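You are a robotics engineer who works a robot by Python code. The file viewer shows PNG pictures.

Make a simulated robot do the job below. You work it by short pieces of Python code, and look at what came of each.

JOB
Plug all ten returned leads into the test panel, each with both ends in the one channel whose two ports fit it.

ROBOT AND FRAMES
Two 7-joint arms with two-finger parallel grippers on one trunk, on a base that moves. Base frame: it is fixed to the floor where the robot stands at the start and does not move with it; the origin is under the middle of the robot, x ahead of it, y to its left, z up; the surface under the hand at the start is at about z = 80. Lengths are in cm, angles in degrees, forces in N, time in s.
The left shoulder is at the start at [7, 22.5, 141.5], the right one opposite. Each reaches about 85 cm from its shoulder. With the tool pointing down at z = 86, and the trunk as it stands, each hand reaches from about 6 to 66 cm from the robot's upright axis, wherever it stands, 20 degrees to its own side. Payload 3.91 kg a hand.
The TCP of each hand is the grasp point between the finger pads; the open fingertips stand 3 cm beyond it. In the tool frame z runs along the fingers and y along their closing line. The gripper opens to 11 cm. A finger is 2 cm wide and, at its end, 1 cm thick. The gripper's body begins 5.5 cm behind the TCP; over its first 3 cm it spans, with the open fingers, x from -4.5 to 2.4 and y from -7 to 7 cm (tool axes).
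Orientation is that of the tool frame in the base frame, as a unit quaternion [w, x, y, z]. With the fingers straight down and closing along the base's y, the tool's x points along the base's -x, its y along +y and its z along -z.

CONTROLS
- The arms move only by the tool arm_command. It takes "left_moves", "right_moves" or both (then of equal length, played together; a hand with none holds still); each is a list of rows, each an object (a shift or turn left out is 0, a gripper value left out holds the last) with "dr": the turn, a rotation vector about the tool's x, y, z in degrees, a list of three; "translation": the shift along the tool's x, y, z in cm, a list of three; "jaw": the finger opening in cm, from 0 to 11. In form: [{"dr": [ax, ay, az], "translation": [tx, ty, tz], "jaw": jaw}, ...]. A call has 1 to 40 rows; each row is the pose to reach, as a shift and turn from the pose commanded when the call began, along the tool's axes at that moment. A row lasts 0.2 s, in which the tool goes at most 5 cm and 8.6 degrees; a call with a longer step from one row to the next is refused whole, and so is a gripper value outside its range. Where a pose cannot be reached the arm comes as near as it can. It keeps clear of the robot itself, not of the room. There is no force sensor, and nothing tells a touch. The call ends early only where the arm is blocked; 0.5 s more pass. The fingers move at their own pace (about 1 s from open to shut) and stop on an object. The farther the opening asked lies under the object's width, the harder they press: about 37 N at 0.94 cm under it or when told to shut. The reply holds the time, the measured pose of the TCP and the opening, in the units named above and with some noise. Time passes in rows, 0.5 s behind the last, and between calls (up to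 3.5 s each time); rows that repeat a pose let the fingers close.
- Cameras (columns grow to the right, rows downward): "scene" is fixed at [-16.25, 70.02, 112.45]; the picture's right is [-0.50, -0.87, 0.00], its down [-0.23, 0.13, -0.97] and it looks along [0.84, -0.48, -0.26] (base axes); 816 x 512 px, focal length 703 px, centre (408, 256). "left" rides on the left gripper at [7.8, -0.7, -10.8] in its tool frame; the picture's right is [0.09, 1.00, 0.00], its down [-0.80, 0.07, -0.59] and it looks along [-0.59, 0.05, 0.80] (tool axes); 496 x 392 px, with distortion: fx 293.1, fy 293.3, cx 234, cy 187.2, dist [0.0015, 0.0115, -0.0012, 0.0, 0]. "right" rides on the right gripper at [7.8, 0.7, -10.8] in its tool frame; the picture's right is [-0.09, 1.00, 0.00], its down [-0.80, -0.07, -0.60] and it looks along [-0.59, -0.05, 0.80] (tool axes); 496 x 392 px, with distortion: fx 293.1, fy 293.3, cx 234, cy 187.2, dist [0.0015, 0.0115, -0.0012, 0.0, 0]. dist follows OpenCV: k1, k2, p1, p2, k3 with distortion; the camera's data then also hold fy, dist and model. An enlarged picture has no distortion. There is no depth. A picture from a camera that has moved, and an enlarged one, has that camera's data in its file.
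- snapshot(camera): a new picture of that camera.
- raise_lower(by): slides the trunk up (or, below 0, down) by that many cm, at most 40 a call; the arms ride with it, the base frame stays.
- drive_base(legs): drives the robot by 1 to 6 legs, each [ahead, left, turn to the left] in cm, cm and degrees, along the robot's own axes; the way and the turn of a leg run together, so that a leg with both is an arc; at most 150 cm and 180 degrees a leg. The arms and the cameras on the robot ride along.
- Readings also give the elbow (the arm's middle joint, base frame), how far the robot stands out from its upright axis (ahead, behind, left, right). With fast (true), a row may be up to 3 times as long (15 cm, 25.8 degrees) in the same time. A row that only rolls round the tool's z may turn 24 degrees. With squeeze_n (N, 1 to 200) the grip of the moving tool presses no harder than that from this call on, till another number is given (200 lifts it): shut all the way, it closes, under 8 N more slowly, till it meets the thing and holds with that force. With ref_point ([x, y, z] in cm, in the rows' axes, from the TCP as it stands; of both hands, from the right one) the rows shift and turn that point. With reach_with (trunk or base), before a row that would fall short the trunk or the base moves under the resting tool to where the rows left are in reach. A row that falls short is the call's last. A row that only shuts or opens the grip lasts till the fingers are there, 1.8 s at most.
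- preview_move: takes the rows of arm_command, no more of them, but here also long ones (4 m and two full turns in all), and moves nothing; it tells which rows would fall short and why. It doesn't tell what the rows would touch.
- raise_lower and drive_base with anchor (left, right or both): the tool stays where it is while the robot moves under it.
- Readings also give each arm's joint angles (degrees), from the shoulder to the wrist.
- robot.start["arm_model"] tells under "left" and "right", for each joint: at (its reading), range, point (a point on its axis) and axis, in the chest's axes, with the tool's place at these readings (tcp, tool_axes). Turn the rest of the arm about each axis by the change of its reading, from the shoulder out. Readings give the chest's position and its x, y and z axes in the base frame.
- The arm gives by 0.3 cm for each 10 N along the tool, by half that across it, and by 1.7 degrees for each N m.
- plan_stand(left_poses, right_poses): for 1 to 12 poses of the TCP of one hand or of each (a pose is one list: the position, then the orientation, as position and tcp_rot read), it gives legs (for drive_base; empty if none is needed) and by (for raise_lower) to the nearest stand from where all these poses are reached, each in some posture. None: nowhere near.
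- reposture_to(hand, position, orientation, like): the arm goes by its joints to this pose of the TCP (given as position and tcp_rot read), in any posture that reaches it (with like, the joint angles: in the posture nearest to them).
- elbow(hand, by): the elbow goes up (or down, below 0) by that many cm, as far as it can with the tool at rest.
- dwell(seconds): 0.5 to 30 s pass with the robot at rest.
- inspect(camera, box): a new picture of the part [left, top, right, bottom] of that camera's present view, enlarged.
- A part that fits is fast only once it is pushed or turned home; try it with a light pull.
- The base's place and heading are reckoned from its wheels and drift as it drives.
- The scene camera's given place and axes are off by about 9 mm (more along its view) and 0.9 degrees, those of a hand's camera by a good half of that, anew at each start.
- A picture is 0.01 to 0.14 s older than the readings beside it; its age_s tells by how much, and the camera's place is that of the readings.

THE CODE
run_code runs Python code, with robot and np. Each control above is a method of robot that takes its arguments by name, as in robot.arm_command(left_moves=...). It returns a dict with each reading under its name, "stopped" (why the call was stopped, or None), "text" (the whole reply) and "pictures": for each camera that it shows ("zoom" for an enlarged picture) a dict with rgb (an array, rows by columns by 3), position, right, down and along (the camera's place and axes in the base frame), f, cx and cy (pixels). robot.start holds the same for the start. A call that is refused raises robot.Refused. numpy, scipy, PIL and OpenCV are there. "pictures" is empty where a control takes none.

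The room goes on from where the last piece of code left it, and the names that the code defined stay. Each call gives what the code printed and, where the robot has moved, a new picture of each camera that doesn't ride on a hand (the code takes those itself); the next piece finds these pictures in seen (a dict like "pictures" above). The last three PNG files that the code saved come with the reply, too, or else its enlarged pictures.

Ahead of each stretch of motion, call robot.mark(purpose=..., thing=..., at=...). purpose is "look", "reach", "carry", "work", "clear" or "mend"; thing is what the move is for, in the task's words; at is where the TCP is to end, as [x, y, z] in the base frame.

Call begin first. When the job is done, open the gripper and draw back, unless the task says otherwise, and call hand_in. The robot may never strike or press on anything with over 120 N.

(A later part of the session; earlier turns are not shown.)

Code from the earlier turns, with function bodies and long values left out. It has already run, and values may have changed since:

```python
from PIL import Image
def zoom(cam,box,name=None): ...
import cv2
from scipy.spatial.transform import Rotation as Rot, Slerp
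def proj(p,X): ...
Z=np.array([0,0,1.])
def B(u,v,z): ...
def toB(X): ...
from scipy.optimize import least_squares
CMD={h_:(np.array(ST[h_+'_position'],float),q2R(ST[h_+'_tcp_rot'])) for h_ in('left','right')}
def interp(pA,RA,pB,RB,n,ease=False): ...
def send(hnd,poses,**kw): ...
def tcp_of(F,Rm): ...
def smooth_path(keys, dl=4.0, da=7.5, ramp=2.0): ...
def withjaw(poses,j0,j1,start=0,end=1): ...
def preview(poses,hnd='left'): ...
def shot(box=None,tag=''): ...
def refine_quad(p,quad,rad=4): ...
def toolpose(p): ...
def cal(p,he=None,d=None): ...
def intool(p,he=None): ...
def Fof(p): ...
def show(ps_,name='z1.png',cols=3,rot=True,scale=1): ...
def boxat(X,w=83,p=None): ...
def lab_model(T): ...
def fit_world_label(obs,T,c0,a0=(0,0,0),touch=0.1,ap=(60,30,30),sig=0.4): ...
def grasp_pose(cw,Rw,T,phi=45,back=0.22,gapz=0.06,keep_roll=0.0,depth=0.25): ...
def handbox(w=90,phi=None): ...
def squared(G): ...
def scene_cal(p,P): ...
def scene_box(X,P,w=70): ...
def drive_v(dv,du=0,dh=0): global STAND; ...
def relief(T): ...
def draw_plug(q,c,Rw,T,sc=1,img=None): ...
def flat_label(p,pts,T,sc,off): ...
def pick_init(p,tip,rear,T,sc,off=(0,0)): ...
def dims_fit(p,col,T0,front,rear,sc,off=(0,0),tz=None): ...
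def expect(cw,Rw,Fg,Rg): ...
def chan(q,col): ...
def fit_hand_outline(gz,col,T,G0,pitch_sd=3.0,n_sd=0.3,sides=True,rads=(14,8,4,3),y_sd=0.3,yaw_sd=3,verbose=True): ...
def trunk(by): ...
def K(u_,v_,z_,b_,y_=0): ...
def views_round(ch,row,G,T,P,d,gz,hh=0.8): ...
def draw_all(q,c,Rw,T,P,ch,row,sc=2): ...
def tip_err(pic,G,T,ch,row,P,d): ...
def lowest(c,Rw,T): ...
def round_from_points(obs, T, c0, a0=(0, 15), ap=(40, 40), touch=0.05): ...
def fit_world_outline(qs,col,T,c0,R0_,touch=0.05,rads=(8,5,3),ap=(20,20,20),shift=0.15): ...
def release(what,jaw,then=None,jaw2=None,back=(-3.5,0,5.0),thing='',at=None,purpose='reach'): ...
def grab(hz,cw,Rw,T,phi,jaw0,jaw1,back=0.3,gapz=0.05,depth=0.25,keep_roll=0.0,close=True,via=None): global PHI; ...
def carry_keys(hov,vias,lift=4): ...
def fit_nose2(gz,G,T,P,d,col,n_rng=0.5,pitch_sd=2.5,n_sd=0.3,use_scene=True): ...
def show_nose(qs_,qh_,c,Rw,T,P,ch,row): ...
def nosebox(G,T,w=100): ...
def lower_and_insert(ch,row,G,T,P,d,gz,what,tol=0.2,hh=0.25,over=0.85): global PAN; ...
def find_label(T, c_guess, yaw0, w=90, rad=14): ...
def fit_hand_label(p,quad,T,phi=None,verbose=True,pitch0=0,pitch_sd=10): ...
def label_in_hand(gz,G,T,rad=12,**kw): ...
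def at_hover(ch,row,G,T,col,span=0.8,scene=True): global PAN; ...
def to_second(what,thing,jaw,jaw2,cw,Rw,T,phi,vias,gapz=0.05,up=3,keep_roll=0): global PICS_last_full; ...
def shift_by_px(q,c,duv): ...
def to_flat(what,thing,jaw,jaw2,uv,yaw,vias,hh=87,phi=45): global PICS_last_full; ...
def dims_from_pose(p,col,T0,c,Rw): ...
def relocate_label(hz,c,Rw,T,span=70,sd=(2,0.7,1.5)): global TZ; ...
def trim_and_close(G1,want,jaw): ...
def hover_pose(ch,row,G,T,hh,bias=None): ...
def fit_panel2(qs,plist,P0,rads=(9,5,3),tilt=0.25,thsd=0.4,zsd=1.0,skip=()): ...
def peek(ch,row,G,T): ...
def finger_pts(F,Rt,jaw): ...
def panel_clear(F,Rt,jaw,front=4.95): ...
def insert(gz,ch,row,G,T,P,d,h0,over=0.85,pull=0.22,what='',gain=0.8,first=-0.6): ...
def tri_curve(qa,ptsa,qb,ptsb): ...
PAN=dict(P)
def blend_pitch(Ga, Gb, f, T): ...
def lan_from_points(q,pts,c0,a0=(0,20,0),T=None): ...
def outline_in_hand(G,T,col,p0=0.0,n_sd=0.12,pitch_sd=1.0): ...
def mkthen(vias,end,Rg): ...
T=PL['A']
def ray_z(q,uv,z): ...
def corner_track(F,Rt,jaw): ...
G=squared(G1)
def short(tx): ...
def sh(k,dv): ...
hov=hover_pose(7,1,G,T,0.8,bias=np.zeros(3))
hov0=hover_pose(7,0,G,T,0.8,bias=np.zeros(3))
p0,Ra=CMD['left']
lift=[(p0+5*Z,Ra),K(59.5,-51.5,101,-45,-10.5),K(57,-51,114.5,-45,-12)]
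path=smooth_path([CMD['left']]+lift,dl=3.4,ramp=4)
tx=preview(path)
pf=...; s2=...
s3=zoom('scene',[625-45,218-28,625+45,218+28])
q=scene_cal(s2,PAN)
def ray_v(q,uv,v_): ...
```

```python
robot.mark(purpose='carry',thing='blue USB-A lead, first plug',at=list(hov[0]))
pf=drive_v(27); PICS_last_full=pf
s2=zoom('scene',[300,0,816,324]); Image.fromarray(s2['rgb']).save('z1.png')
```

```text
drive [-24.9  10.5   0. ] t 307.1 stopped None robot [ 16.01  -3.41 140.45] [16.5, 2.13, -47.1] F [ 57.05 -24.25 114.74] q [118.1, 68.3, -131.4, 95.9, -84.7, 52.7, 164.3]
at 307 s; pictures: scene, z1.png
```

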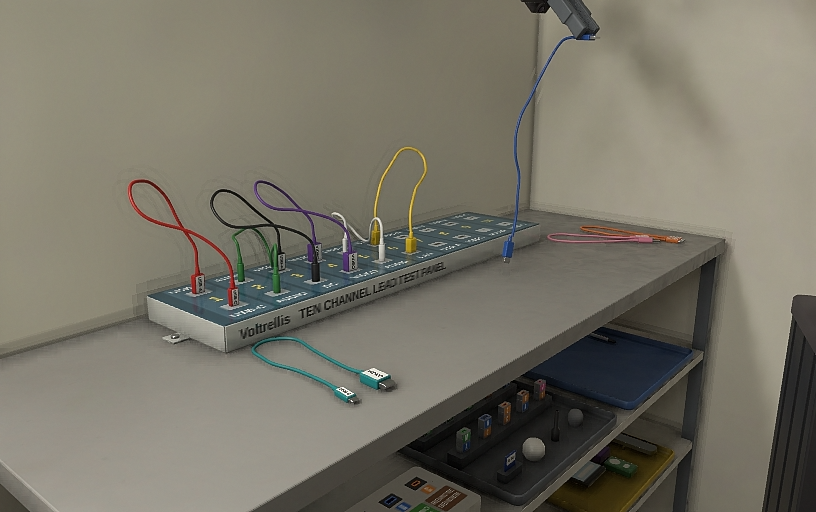

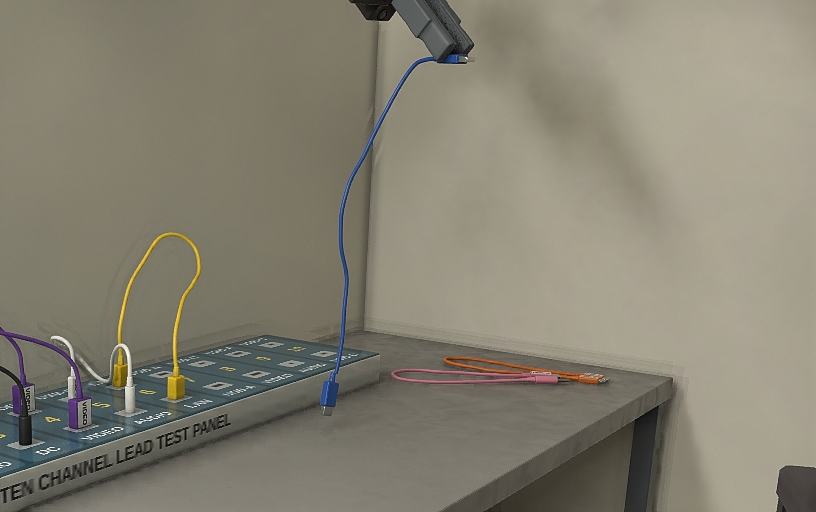

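```python
s3=zoom('scene',[530-80,245-50,530+80,245+50]); Image.fromarray(s3['rgb']).save('z1.png')
hov=hover_pose(7,1,G,T,0.8,bias=B(-0.3,-0.6,0.1))
for name,keys in dict(
  a=[K(53,-20,112,-45,-32),K(54,-12,104,-35,-30),K(62,-11,96,-8,-18),K(73,-17,90,32,-4)],
  b=[K(54,-21,111.5,-45,-25),K(54,-13,103,-35,-25),K(62,-11,96,-8,-15),K(73,-17,90,32,-4)],
  c=[K(55,-22,111,-45,-20),K(54,-14,102,-35,-20),K(62,-12,95,-8,-12),K(73,-17,90,32,-4)]).items():
    ks=[CMD['left']]+keys+[(hov[0]+2*Z,hov[1]),hov]
    path=smooth_path(ks,ramp=3); o=[len(path),short(preview(path))]
    for yaw,v2 in ((10,-20),(25,-22),(40,-24)):
        seq=ks[1:]+[K(78,-14.5,90,45,0),K(70,-16,92,20,yaw/3),K(64,v2,86,-24,yaw),K(63.5,v2,81,-24,yaw),K(65,-18,87,5,yaw/2),hov0]
        o.append((yaw,short(preview(seq))))
    print(name,o)
```

```text
a [21, 'ok', (10, 'ok'), (25, 'ok'), (40, 'row 8 joint 5, 7 at its end ')]
b [20, 'ok', (10, 'ok'), (25, 'ok'), (40, 'row 8 joint 5, 7 at its end ')]
c [20, 'ok', (10, 'ok'), (25, 'ok'), (40, 'row 8 joint 5, 7 at its end ')]
at 311 s; pictures: scene, z1.png
```

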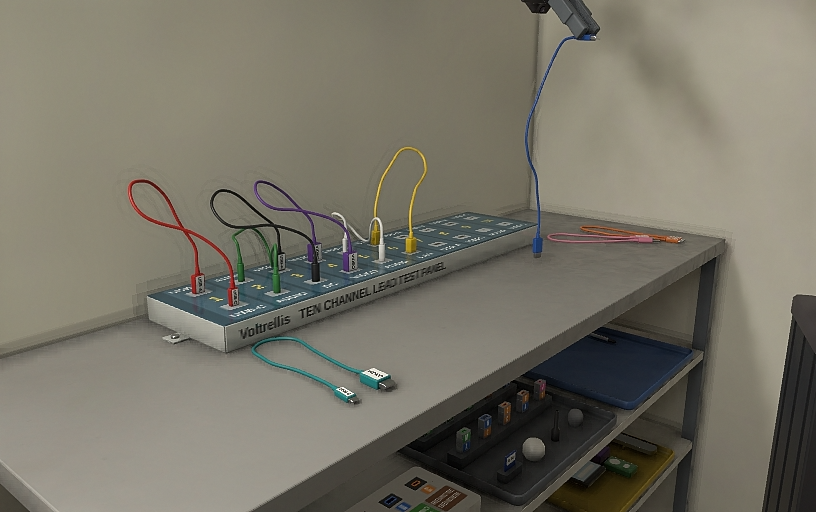

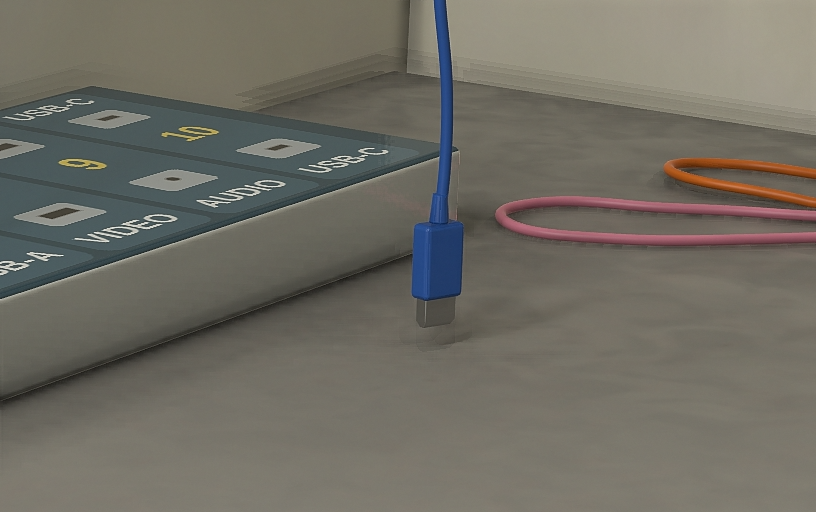

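```python
cands=dict(
  d=[K(56,-17,115.2,-45,-60),K(64,-12.5,104,-38,-55),K(70,-13,96,-5,-30),K(75,-17,90,32,-8)],
  e=[K(56,-19,115.2,-45,-60),K(64,-13,104,-38,-55),K(70,-13,96,-5,-30),K(75,-17,90,32,-8)],
  f=[K(56,-19,115.2,-45,-50),K(63,-12,104,-38,-48),K(70,-13,96,-5,-26),K(75,-17,90,32,-8)])
for name,keys in cands.items():
    ks=[CMD['left']]+keys+[(hov[0]+2*Z,hov[1]),hov]
    path=smooth_path(ks,ramp=3); o=[len(path),short(preview(path))]
    for yaw,v2 in ((10,-20),(25,-22)):
        seq=ks[1:]+[K(78,-14.5,90,45,0),K(70,-16,92,20,yaw/3),K(62,v2,86,-24,yaw),K(61.5,v2,81,-24,yaw),K(65,-18,87,5,yaw/2),hov0]
        o.append((yaw,short(preview(seq))))
    print(name,o)
```

```text
d [27, 'row 5 joint 3, 5 at its end ', (10, 'row 1 joint 3, 5 at its end '), (25, 'row 1 joint 3, 5 at its end ')]
e [27, 'row 5 joint 3, 5 at its end ', (10, 'row 1 joint 3, 5 at its end '), (25, 'row 1 joint 3, 5 at its end ')]
f [26, 'row 5 joint 3, 5 at its end ', (10, 'row 1 joint 3, 5 at its end '), (25, 'row 1 joint 3, 5 at its end ')]
at 312 s; pictures: scene
```

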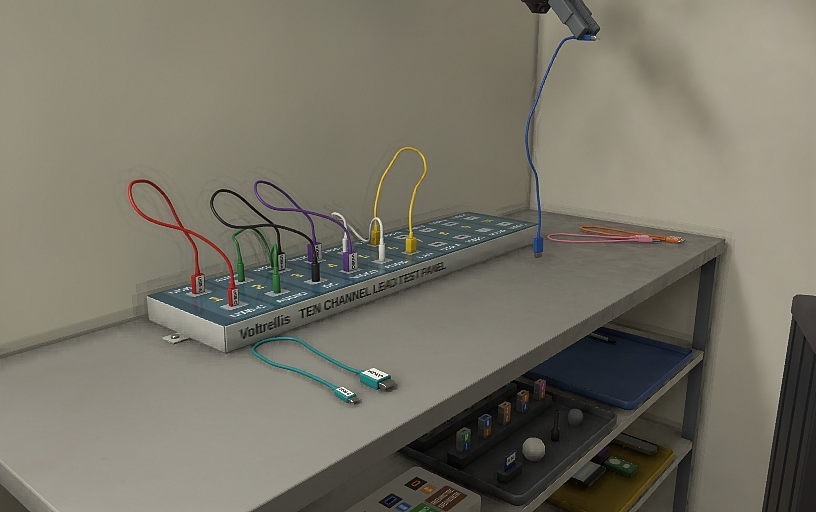

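```python
for uu,vv,zz in ((52,-20,114.5),(52,-23,114.5),(55,-22,113.5),(52,-18,112)):
    o=[]
    for tilt in(-45,-30,-15):
        for yaw in(-35,-50,-65):
            o.append((tilt,yaw,short(preview(smooth_path([CMD['left'],K(uu,vv,zz,tilt,yaw)],ramp=1)))[:17]))
    print((uu,vv,zz),o)
```

```text
(52, -20, 114.5) [(-45, -35, 'ok'), (-45, -50, 'ok'), (-45, -65, 'ok'), (-30, -35, 'ok'), (-30, -50, 'ok'), (-30, -65, 'ok'), (-15, -35, 'row 5 joint 5, 7 '), (-15, -50, 'ok'), (-15, -65, 'ok')]
(52, -23, 114.5) [(-45, -35, 'ok'), (-45, -50, 'ok'), (-45, -65, 'ok'), (-30, -35, 'ok'), (-30, -50, 'ok'), (-30, -65, 'ok'), (-15, -35, 'row 5 joint 5, 7 '), (-15, -50, 'ok'), (-15, -65, 'ok')]
(55, -22, 113.5) [(-45, -35, 'ok'), (-45, -50, 'ok'), (-45, -65, 'row 7 joint 3, 5 '), (-30, -35, 'ok'), (-30, -50, 'ok'), (-30, -65, 'ok'), (-15, -35, 'ok'), (-15, -50, 'ok'), (-15, -65, 'ok')]
(52, -18, 112) [(-45, -35, 'ok'), (-45, -50, 'ok'), (-45, -65, 'ok'), (-30, -35, 'ok'), (-30, -50, 'ok'), (-30, -65, 'ok'), (-15, -35, 'row 6 joint 5, 7 '), (-15, -50, 'ok'), (-15, -65, 'ok')]
at 312 s; pictures: scene
```

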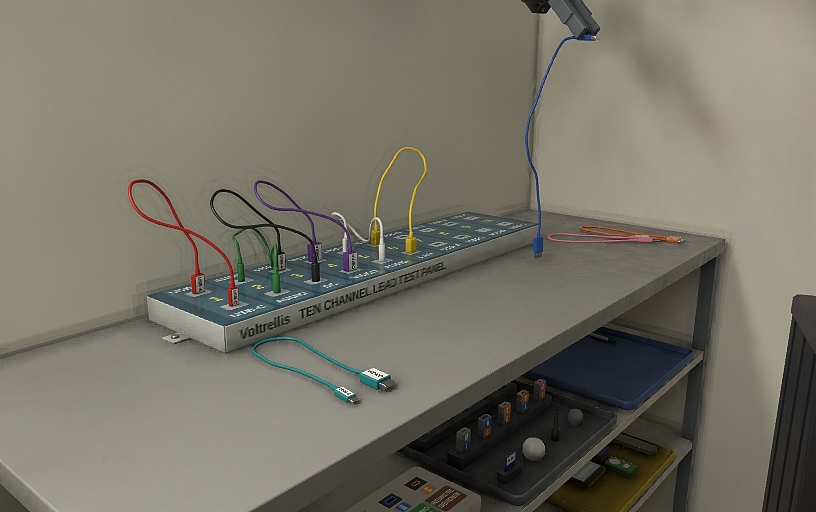

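```python
keys=[K(52,-18.5,114.2,-32,-55),K(59,-11.5,104,-24,-48),K(68,-12.5,96,3,-27),K(75,-17,90,32,-8)]
ks=[CMD['left']]+keys+[(hov[0]+2*Z,hov[1]),hov]
path=smooth_path(ks,ramp=3); tx=preview(path); print(len(path),tx)
for yaw,v2 in ((10,-20),(25,-22)):
    seq=ks[1:]+[K(78,-14.5,90,45,0),K(70,-16,92,20,yaw/3),K(62,v2,86,-24,yaw),K(61.5,v2,81,-24,yaw),K(65,-18,87,5,yaw/2),hov0]
    print(yaw,short(preview(seq)))
if 'every row' in tx:
    robot.mark(purpose='carry',thing='blue USB-A lead, first plug',at=list(hov[0]))
    send('left',path)
    gz,P,d,G1,G2=at_hover(7,1,G,T,'blue',1.3)
```

```text
25 every row is in reach
10 ok
25 ok
t 317.6 stopped None | err [-0.29 -0.86  0.27] [-0.27  0.48  0.23] gap 1.43 q [49.8, 72.5, -109.4, 91.4, -21.5, -56.3, 165.7]
  camTCP err [-0.71 -0.61  0.17] [-0.27  0.36  0.14]
  panel {'th': 20.41, 'u0': 75.06, 'v0': 24.12, 'z': 83.33} tilt [ 0.26 -0.02] med 0.93 [(7, 1, 60), (7, 0, 53), (6, 1, 24), (6, 0, 22), (8, 1, 60), (5, 1, 22)]
  plug centre - F (p,w,n): [-0.357, -0.005, -0.58] roll,pitch,yaw [ 0.9  -0.33  0.3 ] res 0.28
  tip - port (u,v,z): -0.575 -0.259 0.872  turn about u,v,z [-0.17  0.78 -0.77]
  nose fit (p,w,n,pitch,yaw) [-0.01  0.01 -0.08 -3.76  0.18] [57, 45, 35] centre-F [-0.39  0.01 -0.75]
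  tip - port (u,v,z): -0.520 -0.259 0.855  turn about u,v,z [-0.05  4.55  0.13]
at 318 s; pictures: scene, z1.png, z2.png
```

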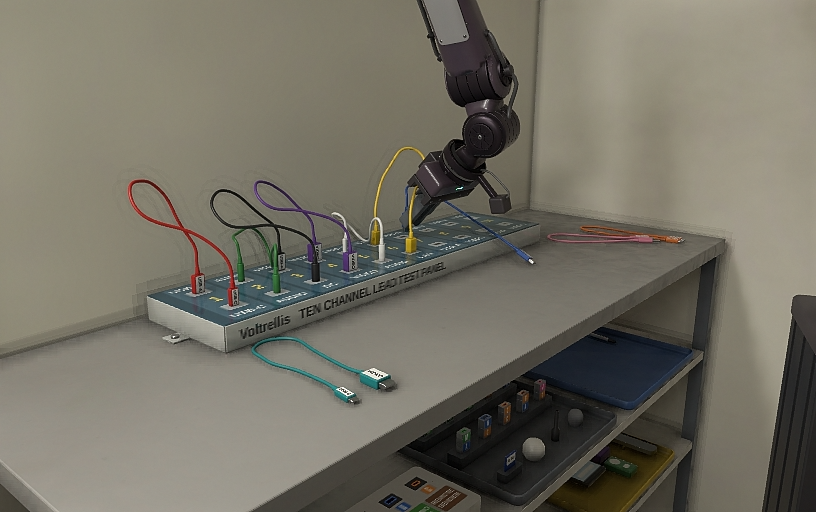

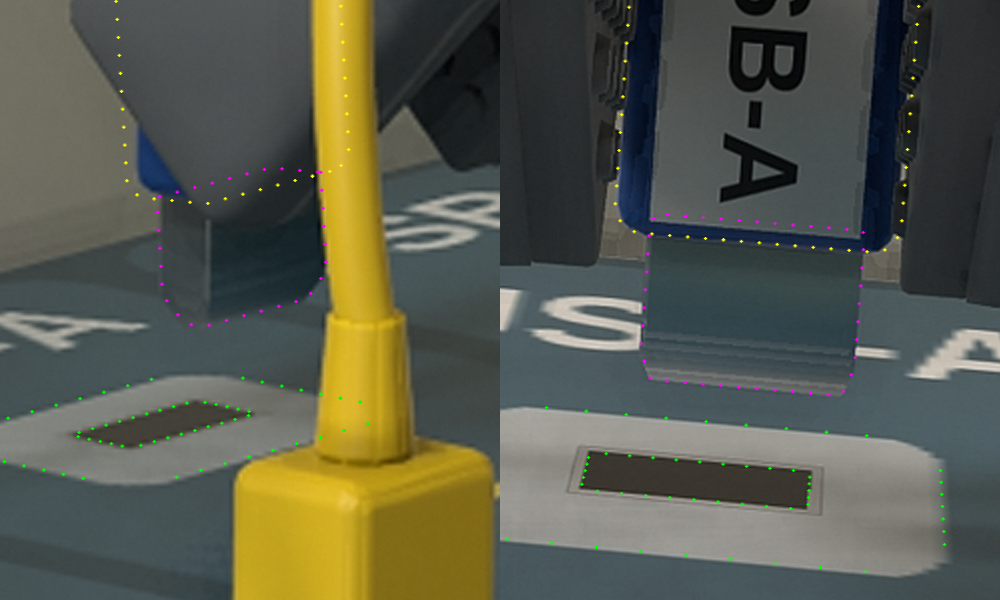

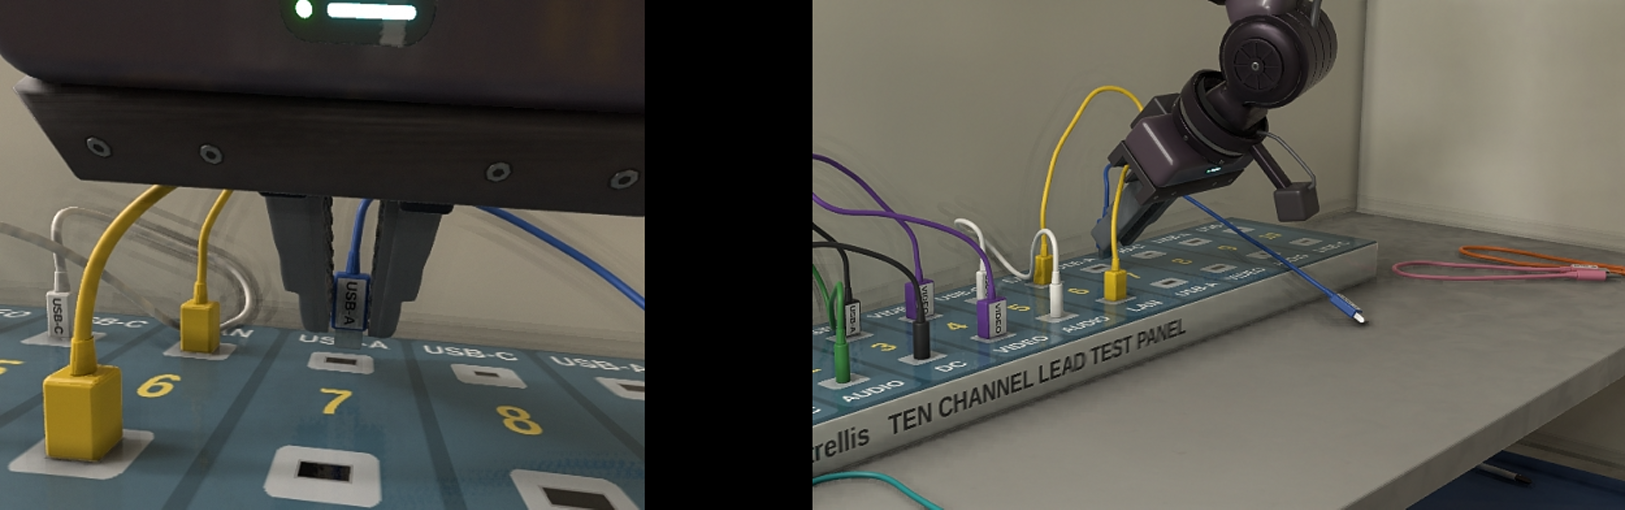

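```python
G=G1; DU=0.04
ok,info=lower_and_insert(7,1,G,T,P,d,gz,'blue USB-A lead, first plug',over=0.95); print(ok)
```

```text
correction [ 0.49  0.26 -0.66]
t 318.4 stopped None | err [-0.3  -0.96  0.16] [-0.44  0.22  0.28] gap 1.43 q [46.8, 71.8, -107.4, 89.7, -18.4, -56.6, 163.6]
  camTCP err [-0.75 -0.65  0.09] [-0.38  0.15  0.32]
  panel {'th': 20.44, 'u0': 75.03, 'v0': 24.21, 'z': 83.26} tilt [0.28 0.08] med 0.87 [(7, 1, 55), (7, 0, 53), (6, 1, 24), (6, 0, 20), (8, 1, 60), (8, 0, 43), (5, 1, 22)]
tip err [-0.01 -0.18  0.23]
t 319.5 stopped None | err [-0.28 -0.93  0.47] [-0.39 -0.17  0.08] gap 1.43 q [41.6, 71.4, -102.4, 88.3, -15.6, -56.6, 160.0]
  lag change [ 0.06 -0.04  0.35]
  camTCP err [-0.67 -0.75  0.47] [-0.35 -0.23  0.02]
  panel {'th': 20.38, 'u0': 75.16, 'v0': 24.13, 'z': 83.41} tilt [ 0.17 -0.09] med 0.89 [(7, 1, 20), (7, 0, 52), (6, 1, 24), (6, 0, 23), (8, 1, 60), (8, 0, 41), (5, 1, 19)]
  tip [ 0.   -0.02 -0.29]
t 320.3 stopped None | err [-0.29 -1.    0.93] [ 0.06 -1.02  0.59] gap 1.43 q [38.5, 69.8, -99.5, 86.1, -14.6, -57.3, 159.1]
  lag change [-0.02 -0.06  0.9 ]
  camTCP err [-0.79 -0.72  1.11] [ 0.02 -0.98  0.54]
  panel {'th': 20.44, 'u0': 75.06, 'v0': 24.13, 'z': 83.43} tilt [0.28 0.01] med 0.74 [(7, 1, 7), (7, 0, 55), (6, 1, 24), (6, 0, 22), (8, 1, 60), (8, 0, 36), (5, 1, 18)]
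  pressed: tip [ 0.03 -0.03 -0.9 ]
t 321.0 stopped None | err [-0.33 -0.88 -0.16] [-0.52  0.58  0.08] gap 1.43 q [38.6, 71.4, -99.0, 87.9, -15.5, -56.0, 158.9]
  lag change [ 0.07 -0.05 -0.19]
  camTCP err [-0.61 -0.83  0.03] [-0.53  0.64  0.14]
  panel {'th': 20.37, 'u0': 74.91, 'v0': 24.1, 'z': 83.49} tilt [ 0.31 -0.17] med 0.78 [(7, 0, 15), (6, 1, 13), (8, 1, 19), (5, 1, 15)]
tip [ 0.27 -0.03 -0.9 ] of -0.88
True
at 321 s; pictures: scene, z1.png
```

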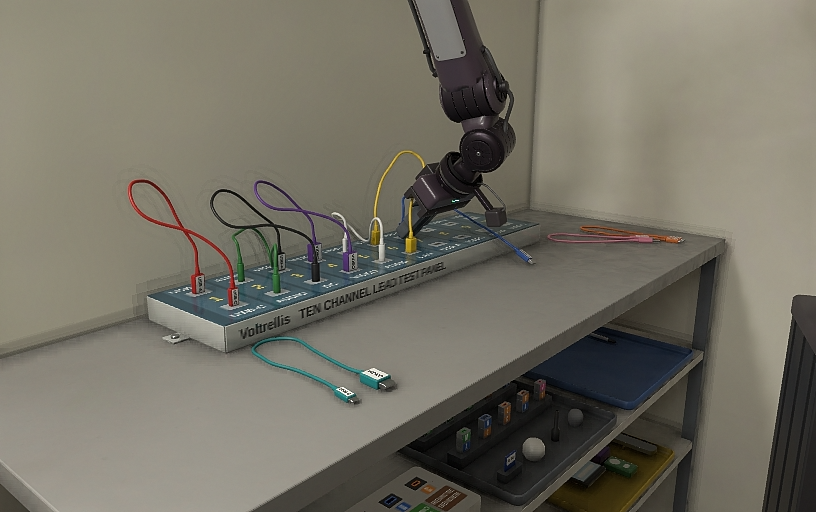

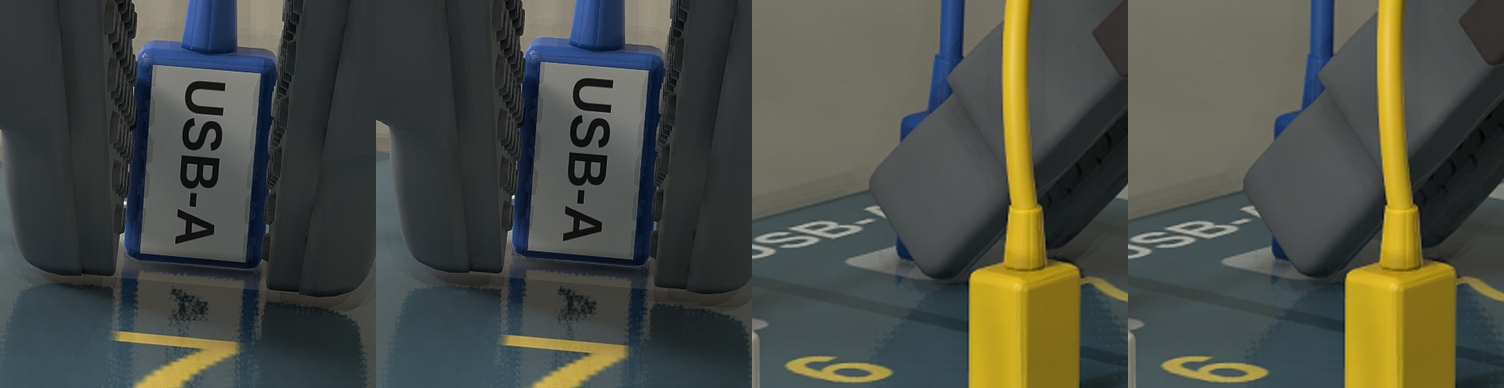

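```python
sA=zoom('scene',[525-35,257-22,525+35,257+22]); Image.fromarray(sA['rgb']).save('z1.png')
```

```text
at 321 s; pictures: z1.png
```

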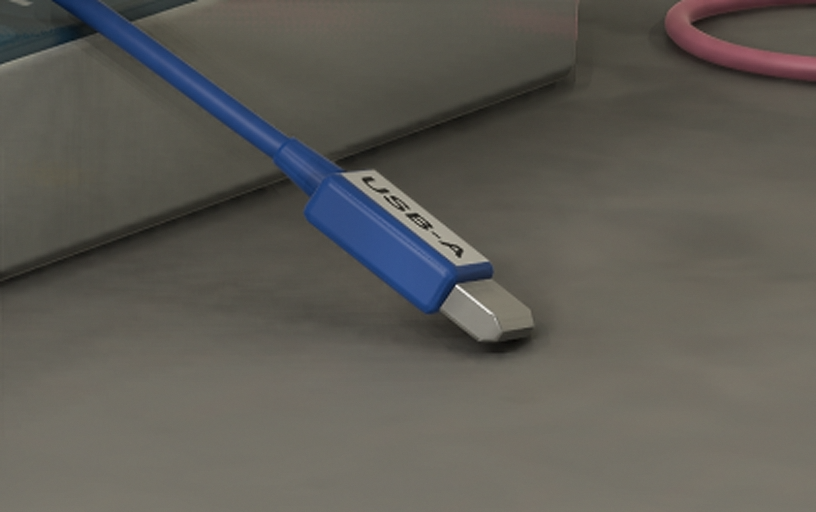

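```python
TZ=79.92
q=scene_cal(sA,PAN)
qd=refine_quad(sA,np.array([[486,261],[459,266],[343,173],[373,170]],float),3); print(qd)
c0,R0_=fit_world_label([(q,qd)],T,B(63,-22,81.3),(5,35,10),touch=0.06)
cw,Rw=fit_world_outline([q],'blue',T,c0,R0_,0.05,(5,4,3),(3,3,3))
Image.fromarray(draw_plug(q,cw,Rw,T)).save('z1.png')
for kr in(0,0.6,1):
    Fg,Rg=grasp_pose(cw,Rw,T,45,back=0.3,keep_roll=kr); print('F',toB(Fg),'wrist',toB(Fg-22*Rg[:,2]),'clear',panel_clear(Fg,Rg,3.6,4.6))
```

```text
[[489.66 260.84]
 [456.47 265.93]
 [338.85 172.69]
 [373.59 169.11]]
  plug [ 65.06 -23.59  81.22] yaw,pitch,roll [  2.79  28.21 -10.85] sd [0.14 0.11 0.05 0.26 0.19 0.3 ] low 0.12 res 2.1
  plug [ 65.21 -23.83  81.14] yaw,pitch,roll [  4.67  28.89 -11.33] sd [0.13 0.11 0.05 0.76 0.3  0.55] low 0.01 [(0, 'b', 47), (0, 'n', 32)] 0.17
F [ 65.01 -23.84  81.09] wrist [ 71.1  -23.34 102.23] clear 3.012513763987485
F [ 65.02 -23.85  81.09] wrist [ 71.3  -25.18 102.13] clear 2.790973289813792
F [ 65.02 -23.85  81.09] wrist [ 71.49 -26.39 101.96] clear 2.6358483945871427
at 321 s; pictures: z1.png
```

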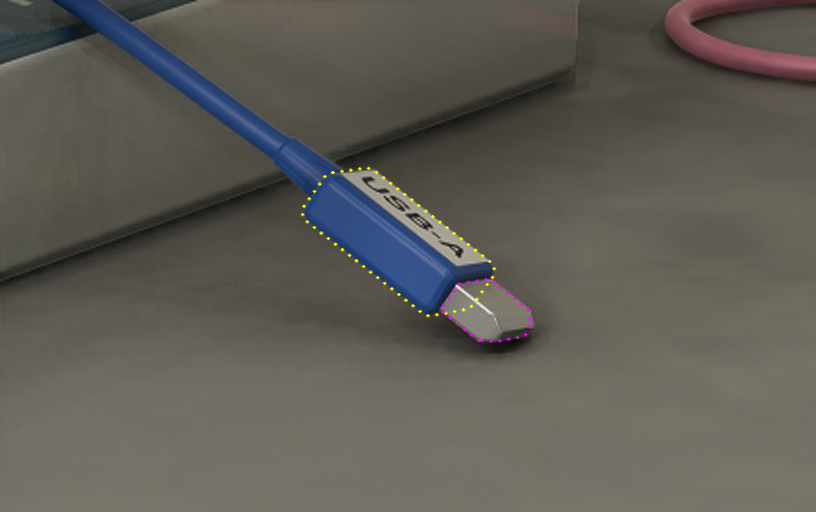

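```python
res=to_second('blue USB-A lead, first plug','blue USB-A lead, second plug',2.8,3.6,cw,Rw,T,45,[(72,-15,92.5,0.3),(66,-20,90,0.75)],keep_roll=0.6)
if res: hz,sA=res
```

```text
t 321.7 stopped None | err [-0.15 -0.94  0.16] [-0.41 -0.07  0.09] gap 2.83 q [38.6, 71.1, -99.3, 87.5, -14.7, -56.4, 158.6]
t 325.2 stopped None | err [-0.01 -0.88  0.27] [-0.21  0.33  0.28] gap 3.61 q [20.4, 50.3, -28.0, 66.3, -84.5, -19.8, 159.6]
at 325 s; pictures: scene, z1.png
```

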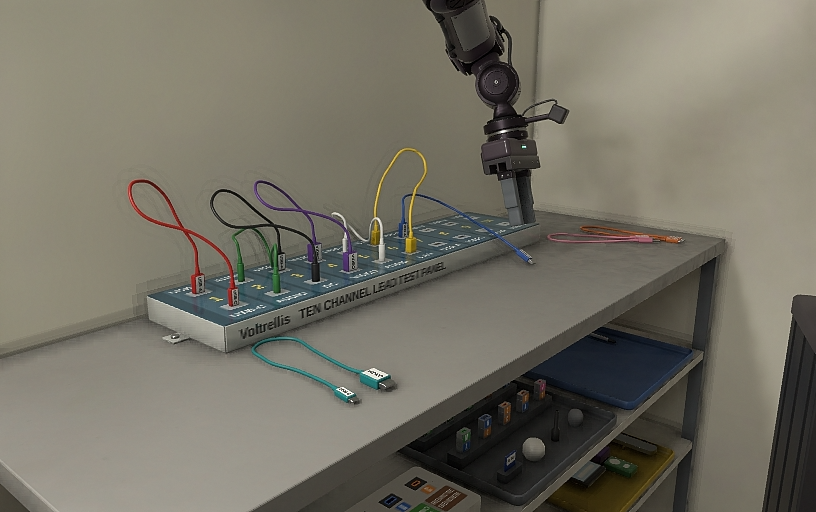

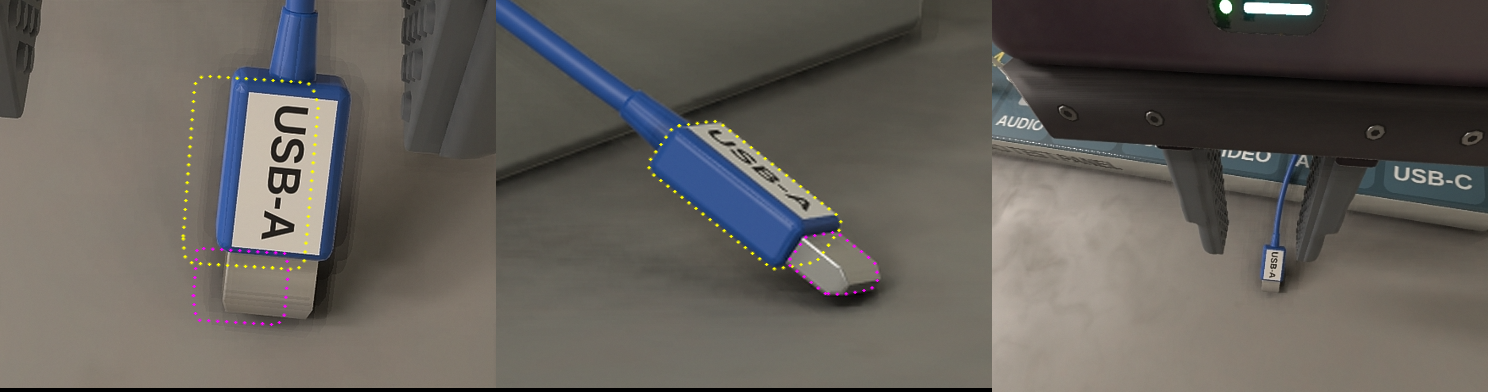

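```python
c1,R1=relocate_label(hz,cw,Rw,T)
G=grab(hz,c1,R1,T,45,3.6,2.8,back=0.35,gapz=0.08,keep_roll=0.6)
if G is not None:
    gz=shot(handbox(),'g'); G1=label_in_hand(gz,G,T,rad=14); show([gz['rgb'][::-1,::-1],draw_plug(intool(gz),*G1,T)[::-1,::-1]],rot=False)
```

```text
plug [ 65.41 -24.23  81.12] [  2.95  27.54 -11.13] lowest 79.95 TZ 79.92 res 1.9
t 327.3 stopped None | err [-0.09 -1.06  0.25] [-0.34  0.29  0.14] gap 1.44 q [25.8, 45.5, -38.2, 53.7, -76.9, -17.0, 151.1]
  expected (p,w,n) [-0.14  0.   -0.06] F [ 65.26 -24.24  81.1 ] wrist [ 71.99 -25.7  101.99]
  plug centre - F (p,w,n): [-0.072, -0.009, -0.438] roll,pitch,yaw [ 0.07 12.86 -0.11] res 2.17
at 327 s; pictures: scene, z1.png
```

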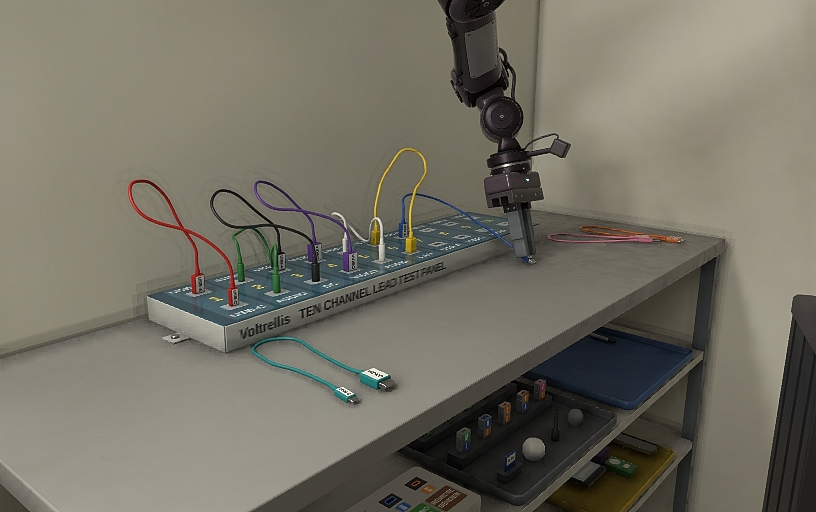

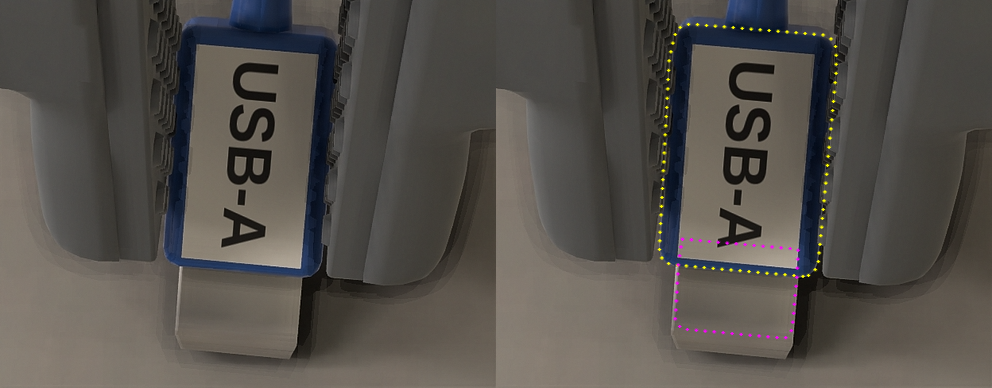

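```python
qd=refine_quad(gz,proj(intool(gz),G1[0]+lab_model(T)@G1[1].T)[0],5); qd=refine_quad(gz,qd,3); print(qd)
Gx=fit_hand_label(gz,qd,T)
im=np.ascontiguousarray(cv2.resize(gz['rgb'],None,fx=2,fy=2,interpolation=cv2.INTER_CUBIC))
for p_ in qd: cv2.circle(im,tuple(np.round(p_*2+0.5).astype(int)),2,(255,0,0),-1)
Image.fromarray(im[::-1,::-1]).save('z1.png')
```

```text
[[194.66 118.51]
 [314.26 129.71]
 [300.7  319.39]
 [178.44 310.91]]
  plug centre - F (p,w,n): [-0.071, -0.009, -0.439] roll,pitch,yaw [ 0.07 12.86 -0.11] res 2.2
at 327 s; pictures: z1.png
```

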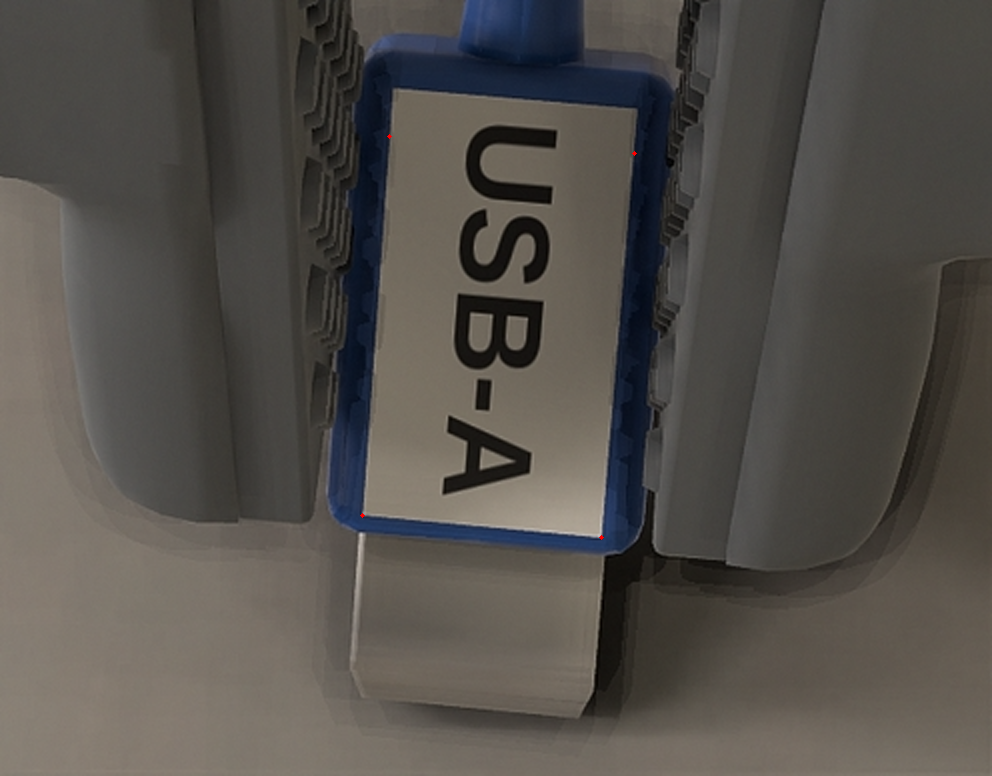

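```python
qd[2:]+=[-1.7,24.3]; qd=refine_quad(gz,qd,4); G1=fit_hand_label(gz,qd,T); G=squared(G1)
hov=hover_pose(7,0,G,T,0.8,bias=B(-0.7,-0.68,0.1))
path=smooth_path(carry_keys(hov,[(65.5,-18,87,0.4),(69,-13.3,88,0.8)],lift=3))
tx=preview(path); print(len(path),tx)
if 'every row' in tx:
    robot.mark(purpose='carry',thing='blue USB-A lead, second plug',at=list(hov[0]))
    send('left',path)
    gz,P,d,G1,G2=at_hover(7,0,G,T,'blue',0.8)
```

```text
plug centre - F (p,w,n): [-0.248, -0.008, -0.242] roll,pitch,yaw [ 1.05 -2.06 -0.08] res 0.26
12 every row is in reach
t 330.2 stopped None | err [-0.31 -0.85  0.25] [-0.16  0.16  0.37] gap 0.0 q [0.6, 69.9, -60.8, 99.8, 6.0, -70.1, 132.2]
  camTCP err [-0.63 -0.71  0.37] [-0.14  0.2   0.18]
  panel {'th': 20.41, 'u0': 75.13, 'v0': 24.03, 'z': 83.38} tilt [ 0.23 -0.09] med 0.85 [(7, 0, 60), (7, 1, 8), (6, 0, 24), (6, 1, 24), (8, 0, 59), (8, 1, 60), (5, 0, 24), (5, 1, 25), (9, 1, 53)]
  plug centre - F (p,w,n): [-0.237, 0.043, -0.086] roll,pitch,yaw [10.5  -6.35 -0.85] res 5.88
  tip - port (u,v,z): -0.324 0.196 0.961  turn about u,v,z [  1.19   4.45 -10.26]
  nose fit (p,w,n,pitch,yaw) [-0.01 -0.04  0.18 -0.24 -2.18] [3, 14, 0] centre-F [-0.3   0.08  0.1 ]
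  tip - port (u,v,z): -0.502 0.199 1.033  turn about u,v,z [2.34 4.56 0.14]
at 330 s; pictures: scene, z1.png, z2.png
```

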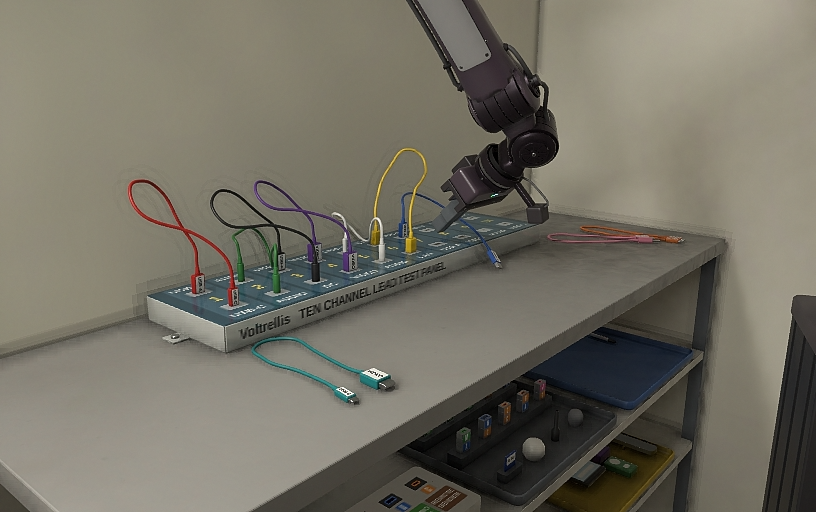

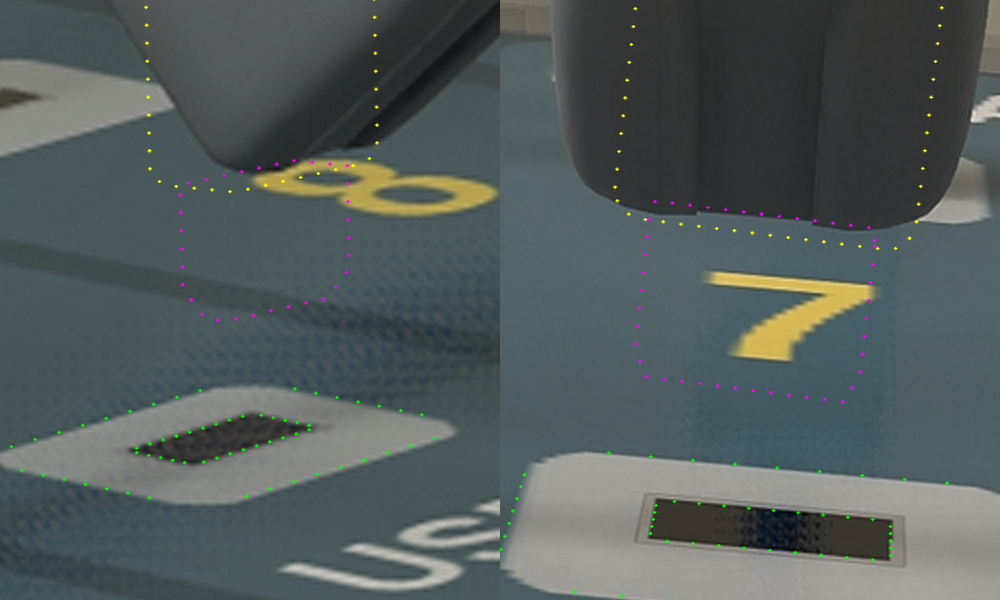

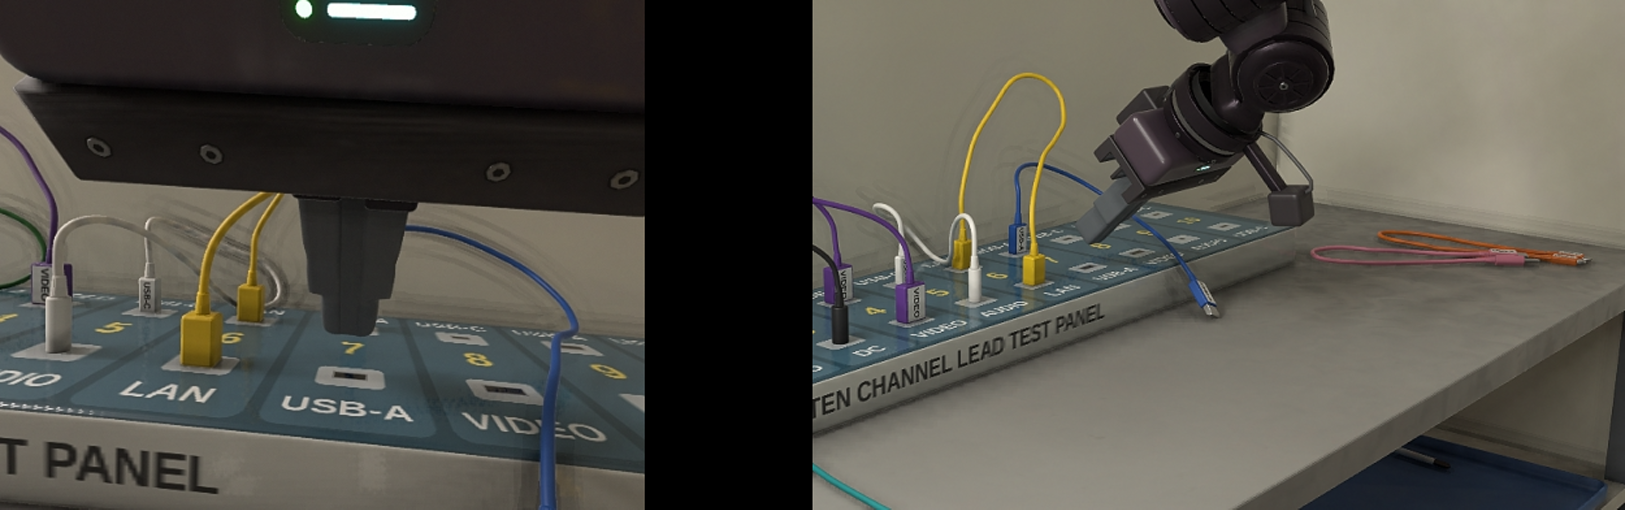

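```python
sA=zoom('scene',[495-35,258-22,495+35,258+22]); Image.fromarray(sA['rgb']).save('z1.png')
s2=zoom('scene',[390-50,235-31,390+50,235+31]); Image.fromarray(s2['rgb']).save('z2.png')
s3=zoom('scene',[390,170,540,270]); Image.fromarray(s3['rgb']).save('z3.png')
```

```text
at 330 s; pictures: z1.png, z2.png, z3.png
```

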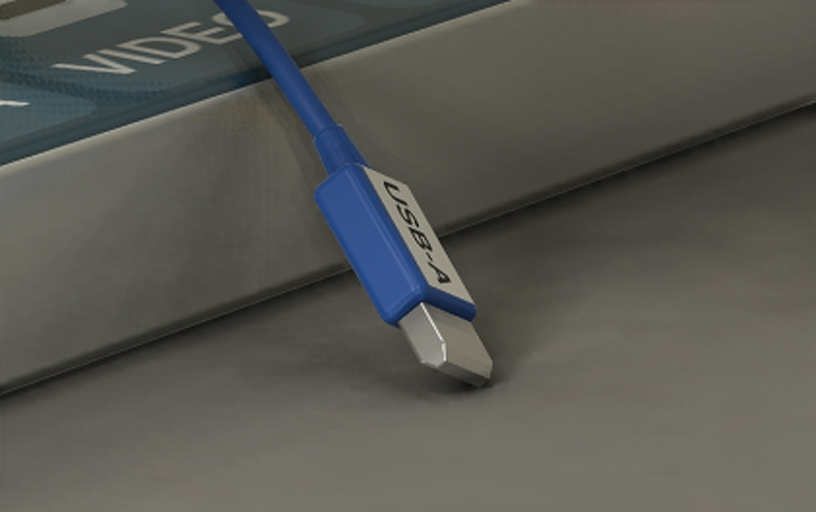

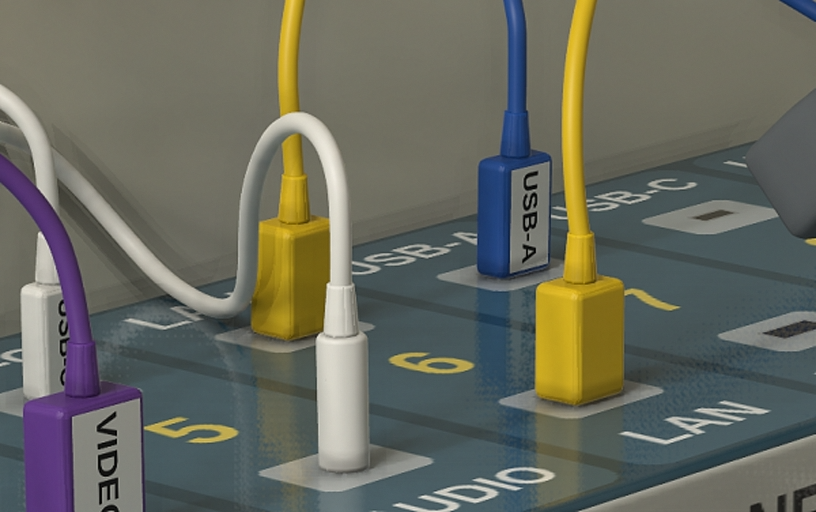

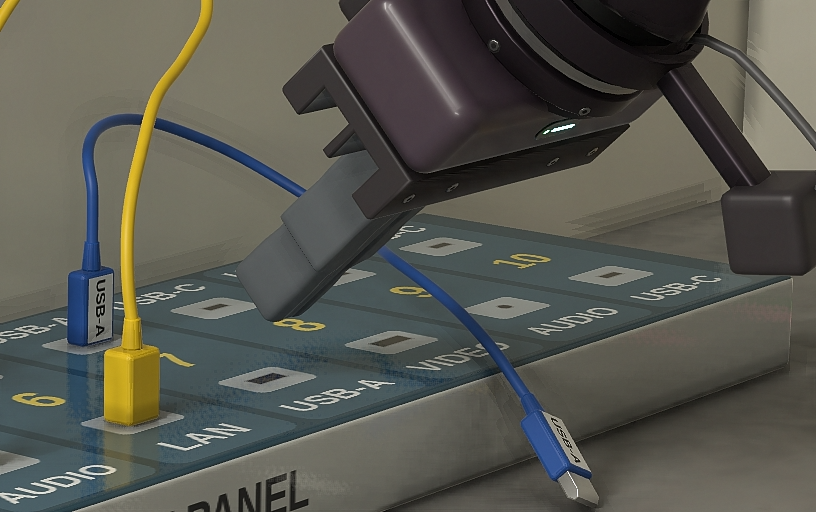

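```python
q=scene_cal(sA,PAN)
qd=refine_quad(sA,np.array([[474,305],[430,286],[365,166],[407,184]],float),3); print(qd)
c0,R0_=fit_world_label([(q,qd)],T,B(67,-20,81.5),(-10,50,-30),touch=0.06)
cw,Rw=fit_world_outline([q],'blue',T,c0,R0_,0.05,(5,4,3),(3,3,3))
Image.fromarray(draw_plug(q,cw,Rw,T)).save('z1.png')
print('axis',toB(Rw[:,0]),'normal',toB(Rw[:,2]))
for kr in(0,0.6,1):
    Fg,Rg=grasp_pose(cw,Rw,T,45,back=0.3,keep_roll=kr); print('F',toB(Fg),'wrist',toB(Fg-22*Rg[:,2]),'y',toB(Rg[:,1]),'clear',panel_clear(Fg,Rg,3.0,4.6))
pf=shot(None,'h'); show([pf['rgb'][::-1,::-1]],'z2.png',rot=False,scale=1.5)
```

```text
[[474.68 304.45]
 [428.74 284.69]
 [360.76 164.37]
 [406.86 185.02]]
  plug [ 67.63 -18.89  81.56] yaw,pitch,roll [-21.87  36.56 -31.05] sd [0.15 0.11 0.05 0.22 0.21 0.3 ] low 0.12 res 1.8
  plug [ 67.78 -19.1   81.47] yaw,pitch,roll [-20.8   36.73 -32.28] sd [0.13 0.1  0.05 0.71 0.59 0.56] low 0.01 [(0, 'b', 44), (0, 'n', 31)] 0.51
axis [-0.75  0.28 -0.6 ] normal [-0.66 -0.32  0.68]
F [ 67.61 -19.03  81.4 ] wrist [ 70.57 -20.16 103.17] y [0.36 0.93 0.  ] clear 0.8403367988325812
F [ 67.6  -19.05  81.39] wrist [ 69.22 -25.18 102.46] y [0.15 0.95 0.27] clear 1.4775610380376634
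F [ 67.6  -19.06  81.39] wrist [ 68.95 -28.46 101.23] y [0.   0.9  0.43] clear 1.7956584199918382
at 330 s; pictures: z1.png, z2.png
```

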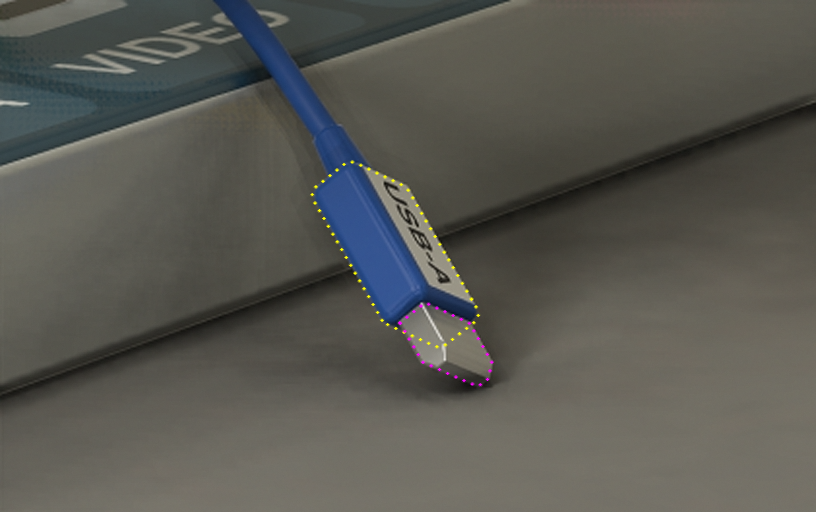

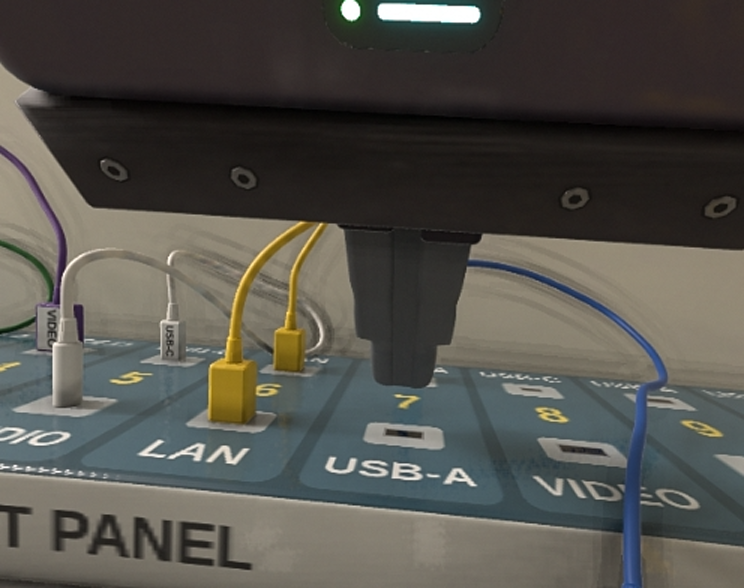

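```python
bias=toolpose(shot(None,'b'))[0]-CMD['left'][0]
KR=0.85
Fg,Rg=grasp_pose(cw,Rw,T,45,back=0.35,gapz=0.08,keep_roll=KR); Fh=Fg-2.5*Rg[:,2]+1.5*Z
print(toB(Fh),panel_clear(Fh,Rg,3.2,4.6),panel_clear(Fg,Rg,3.0,4.6))
p0,Ra=CMD['left']; sl=Slerp([0,1],Rot.from_matrix([Ra,Rg])); Rm=sl(0.5).as_matrix()
path=withjaw(smooth_path([CMD['left'],(tcp_of(B(69.5,-16.5,88.5),Rm),Rm),(tcp_of(Fh,Rg)-bias,Rg)]),0.3,3.2,0,0.7)
tx=preview([k[:2] for k in path]+interp(*path[-1][:2],tcp_of(Fg,Rg)-bias,Rg,3)); print(len(path),tx)
if 'every row' in tx:
    robot.mark(purpose='mend',thing='blue USB-A lead, second plug',at=list(tcp_of(Fg,Rg)))
    send('left',path)
    pf=shot(None,'h'); PICS_last_full=pf
    hz=shot(boxat(cw+0.3*Rw[:,0],95),'h'); sA=zoom('scene',scene_box(cw,PAN,70))
    show([draw_plug(cal(hz),cw,Rw,T)[::-1,::-1],draw_plug(scene_cal(sA,PAN),cw,Rw,T)[62:450,160:656],pf['rgb'][::-1,::-1]],rot=False)
```

```text
[ 67.8  -20.    85.24] 1.9794802881630744 1.6925400399161674
10 every row is in reach
t 333.2 stopped None | err [-0.24 -0.88  0.48] [-0.36  0.23 -0.09] gap 3.21 q [11.4, 6.9, 35.8, 69.1, -67.9, -108.9, 97.3]
at 333 s; pictures: scene, z1.png
```

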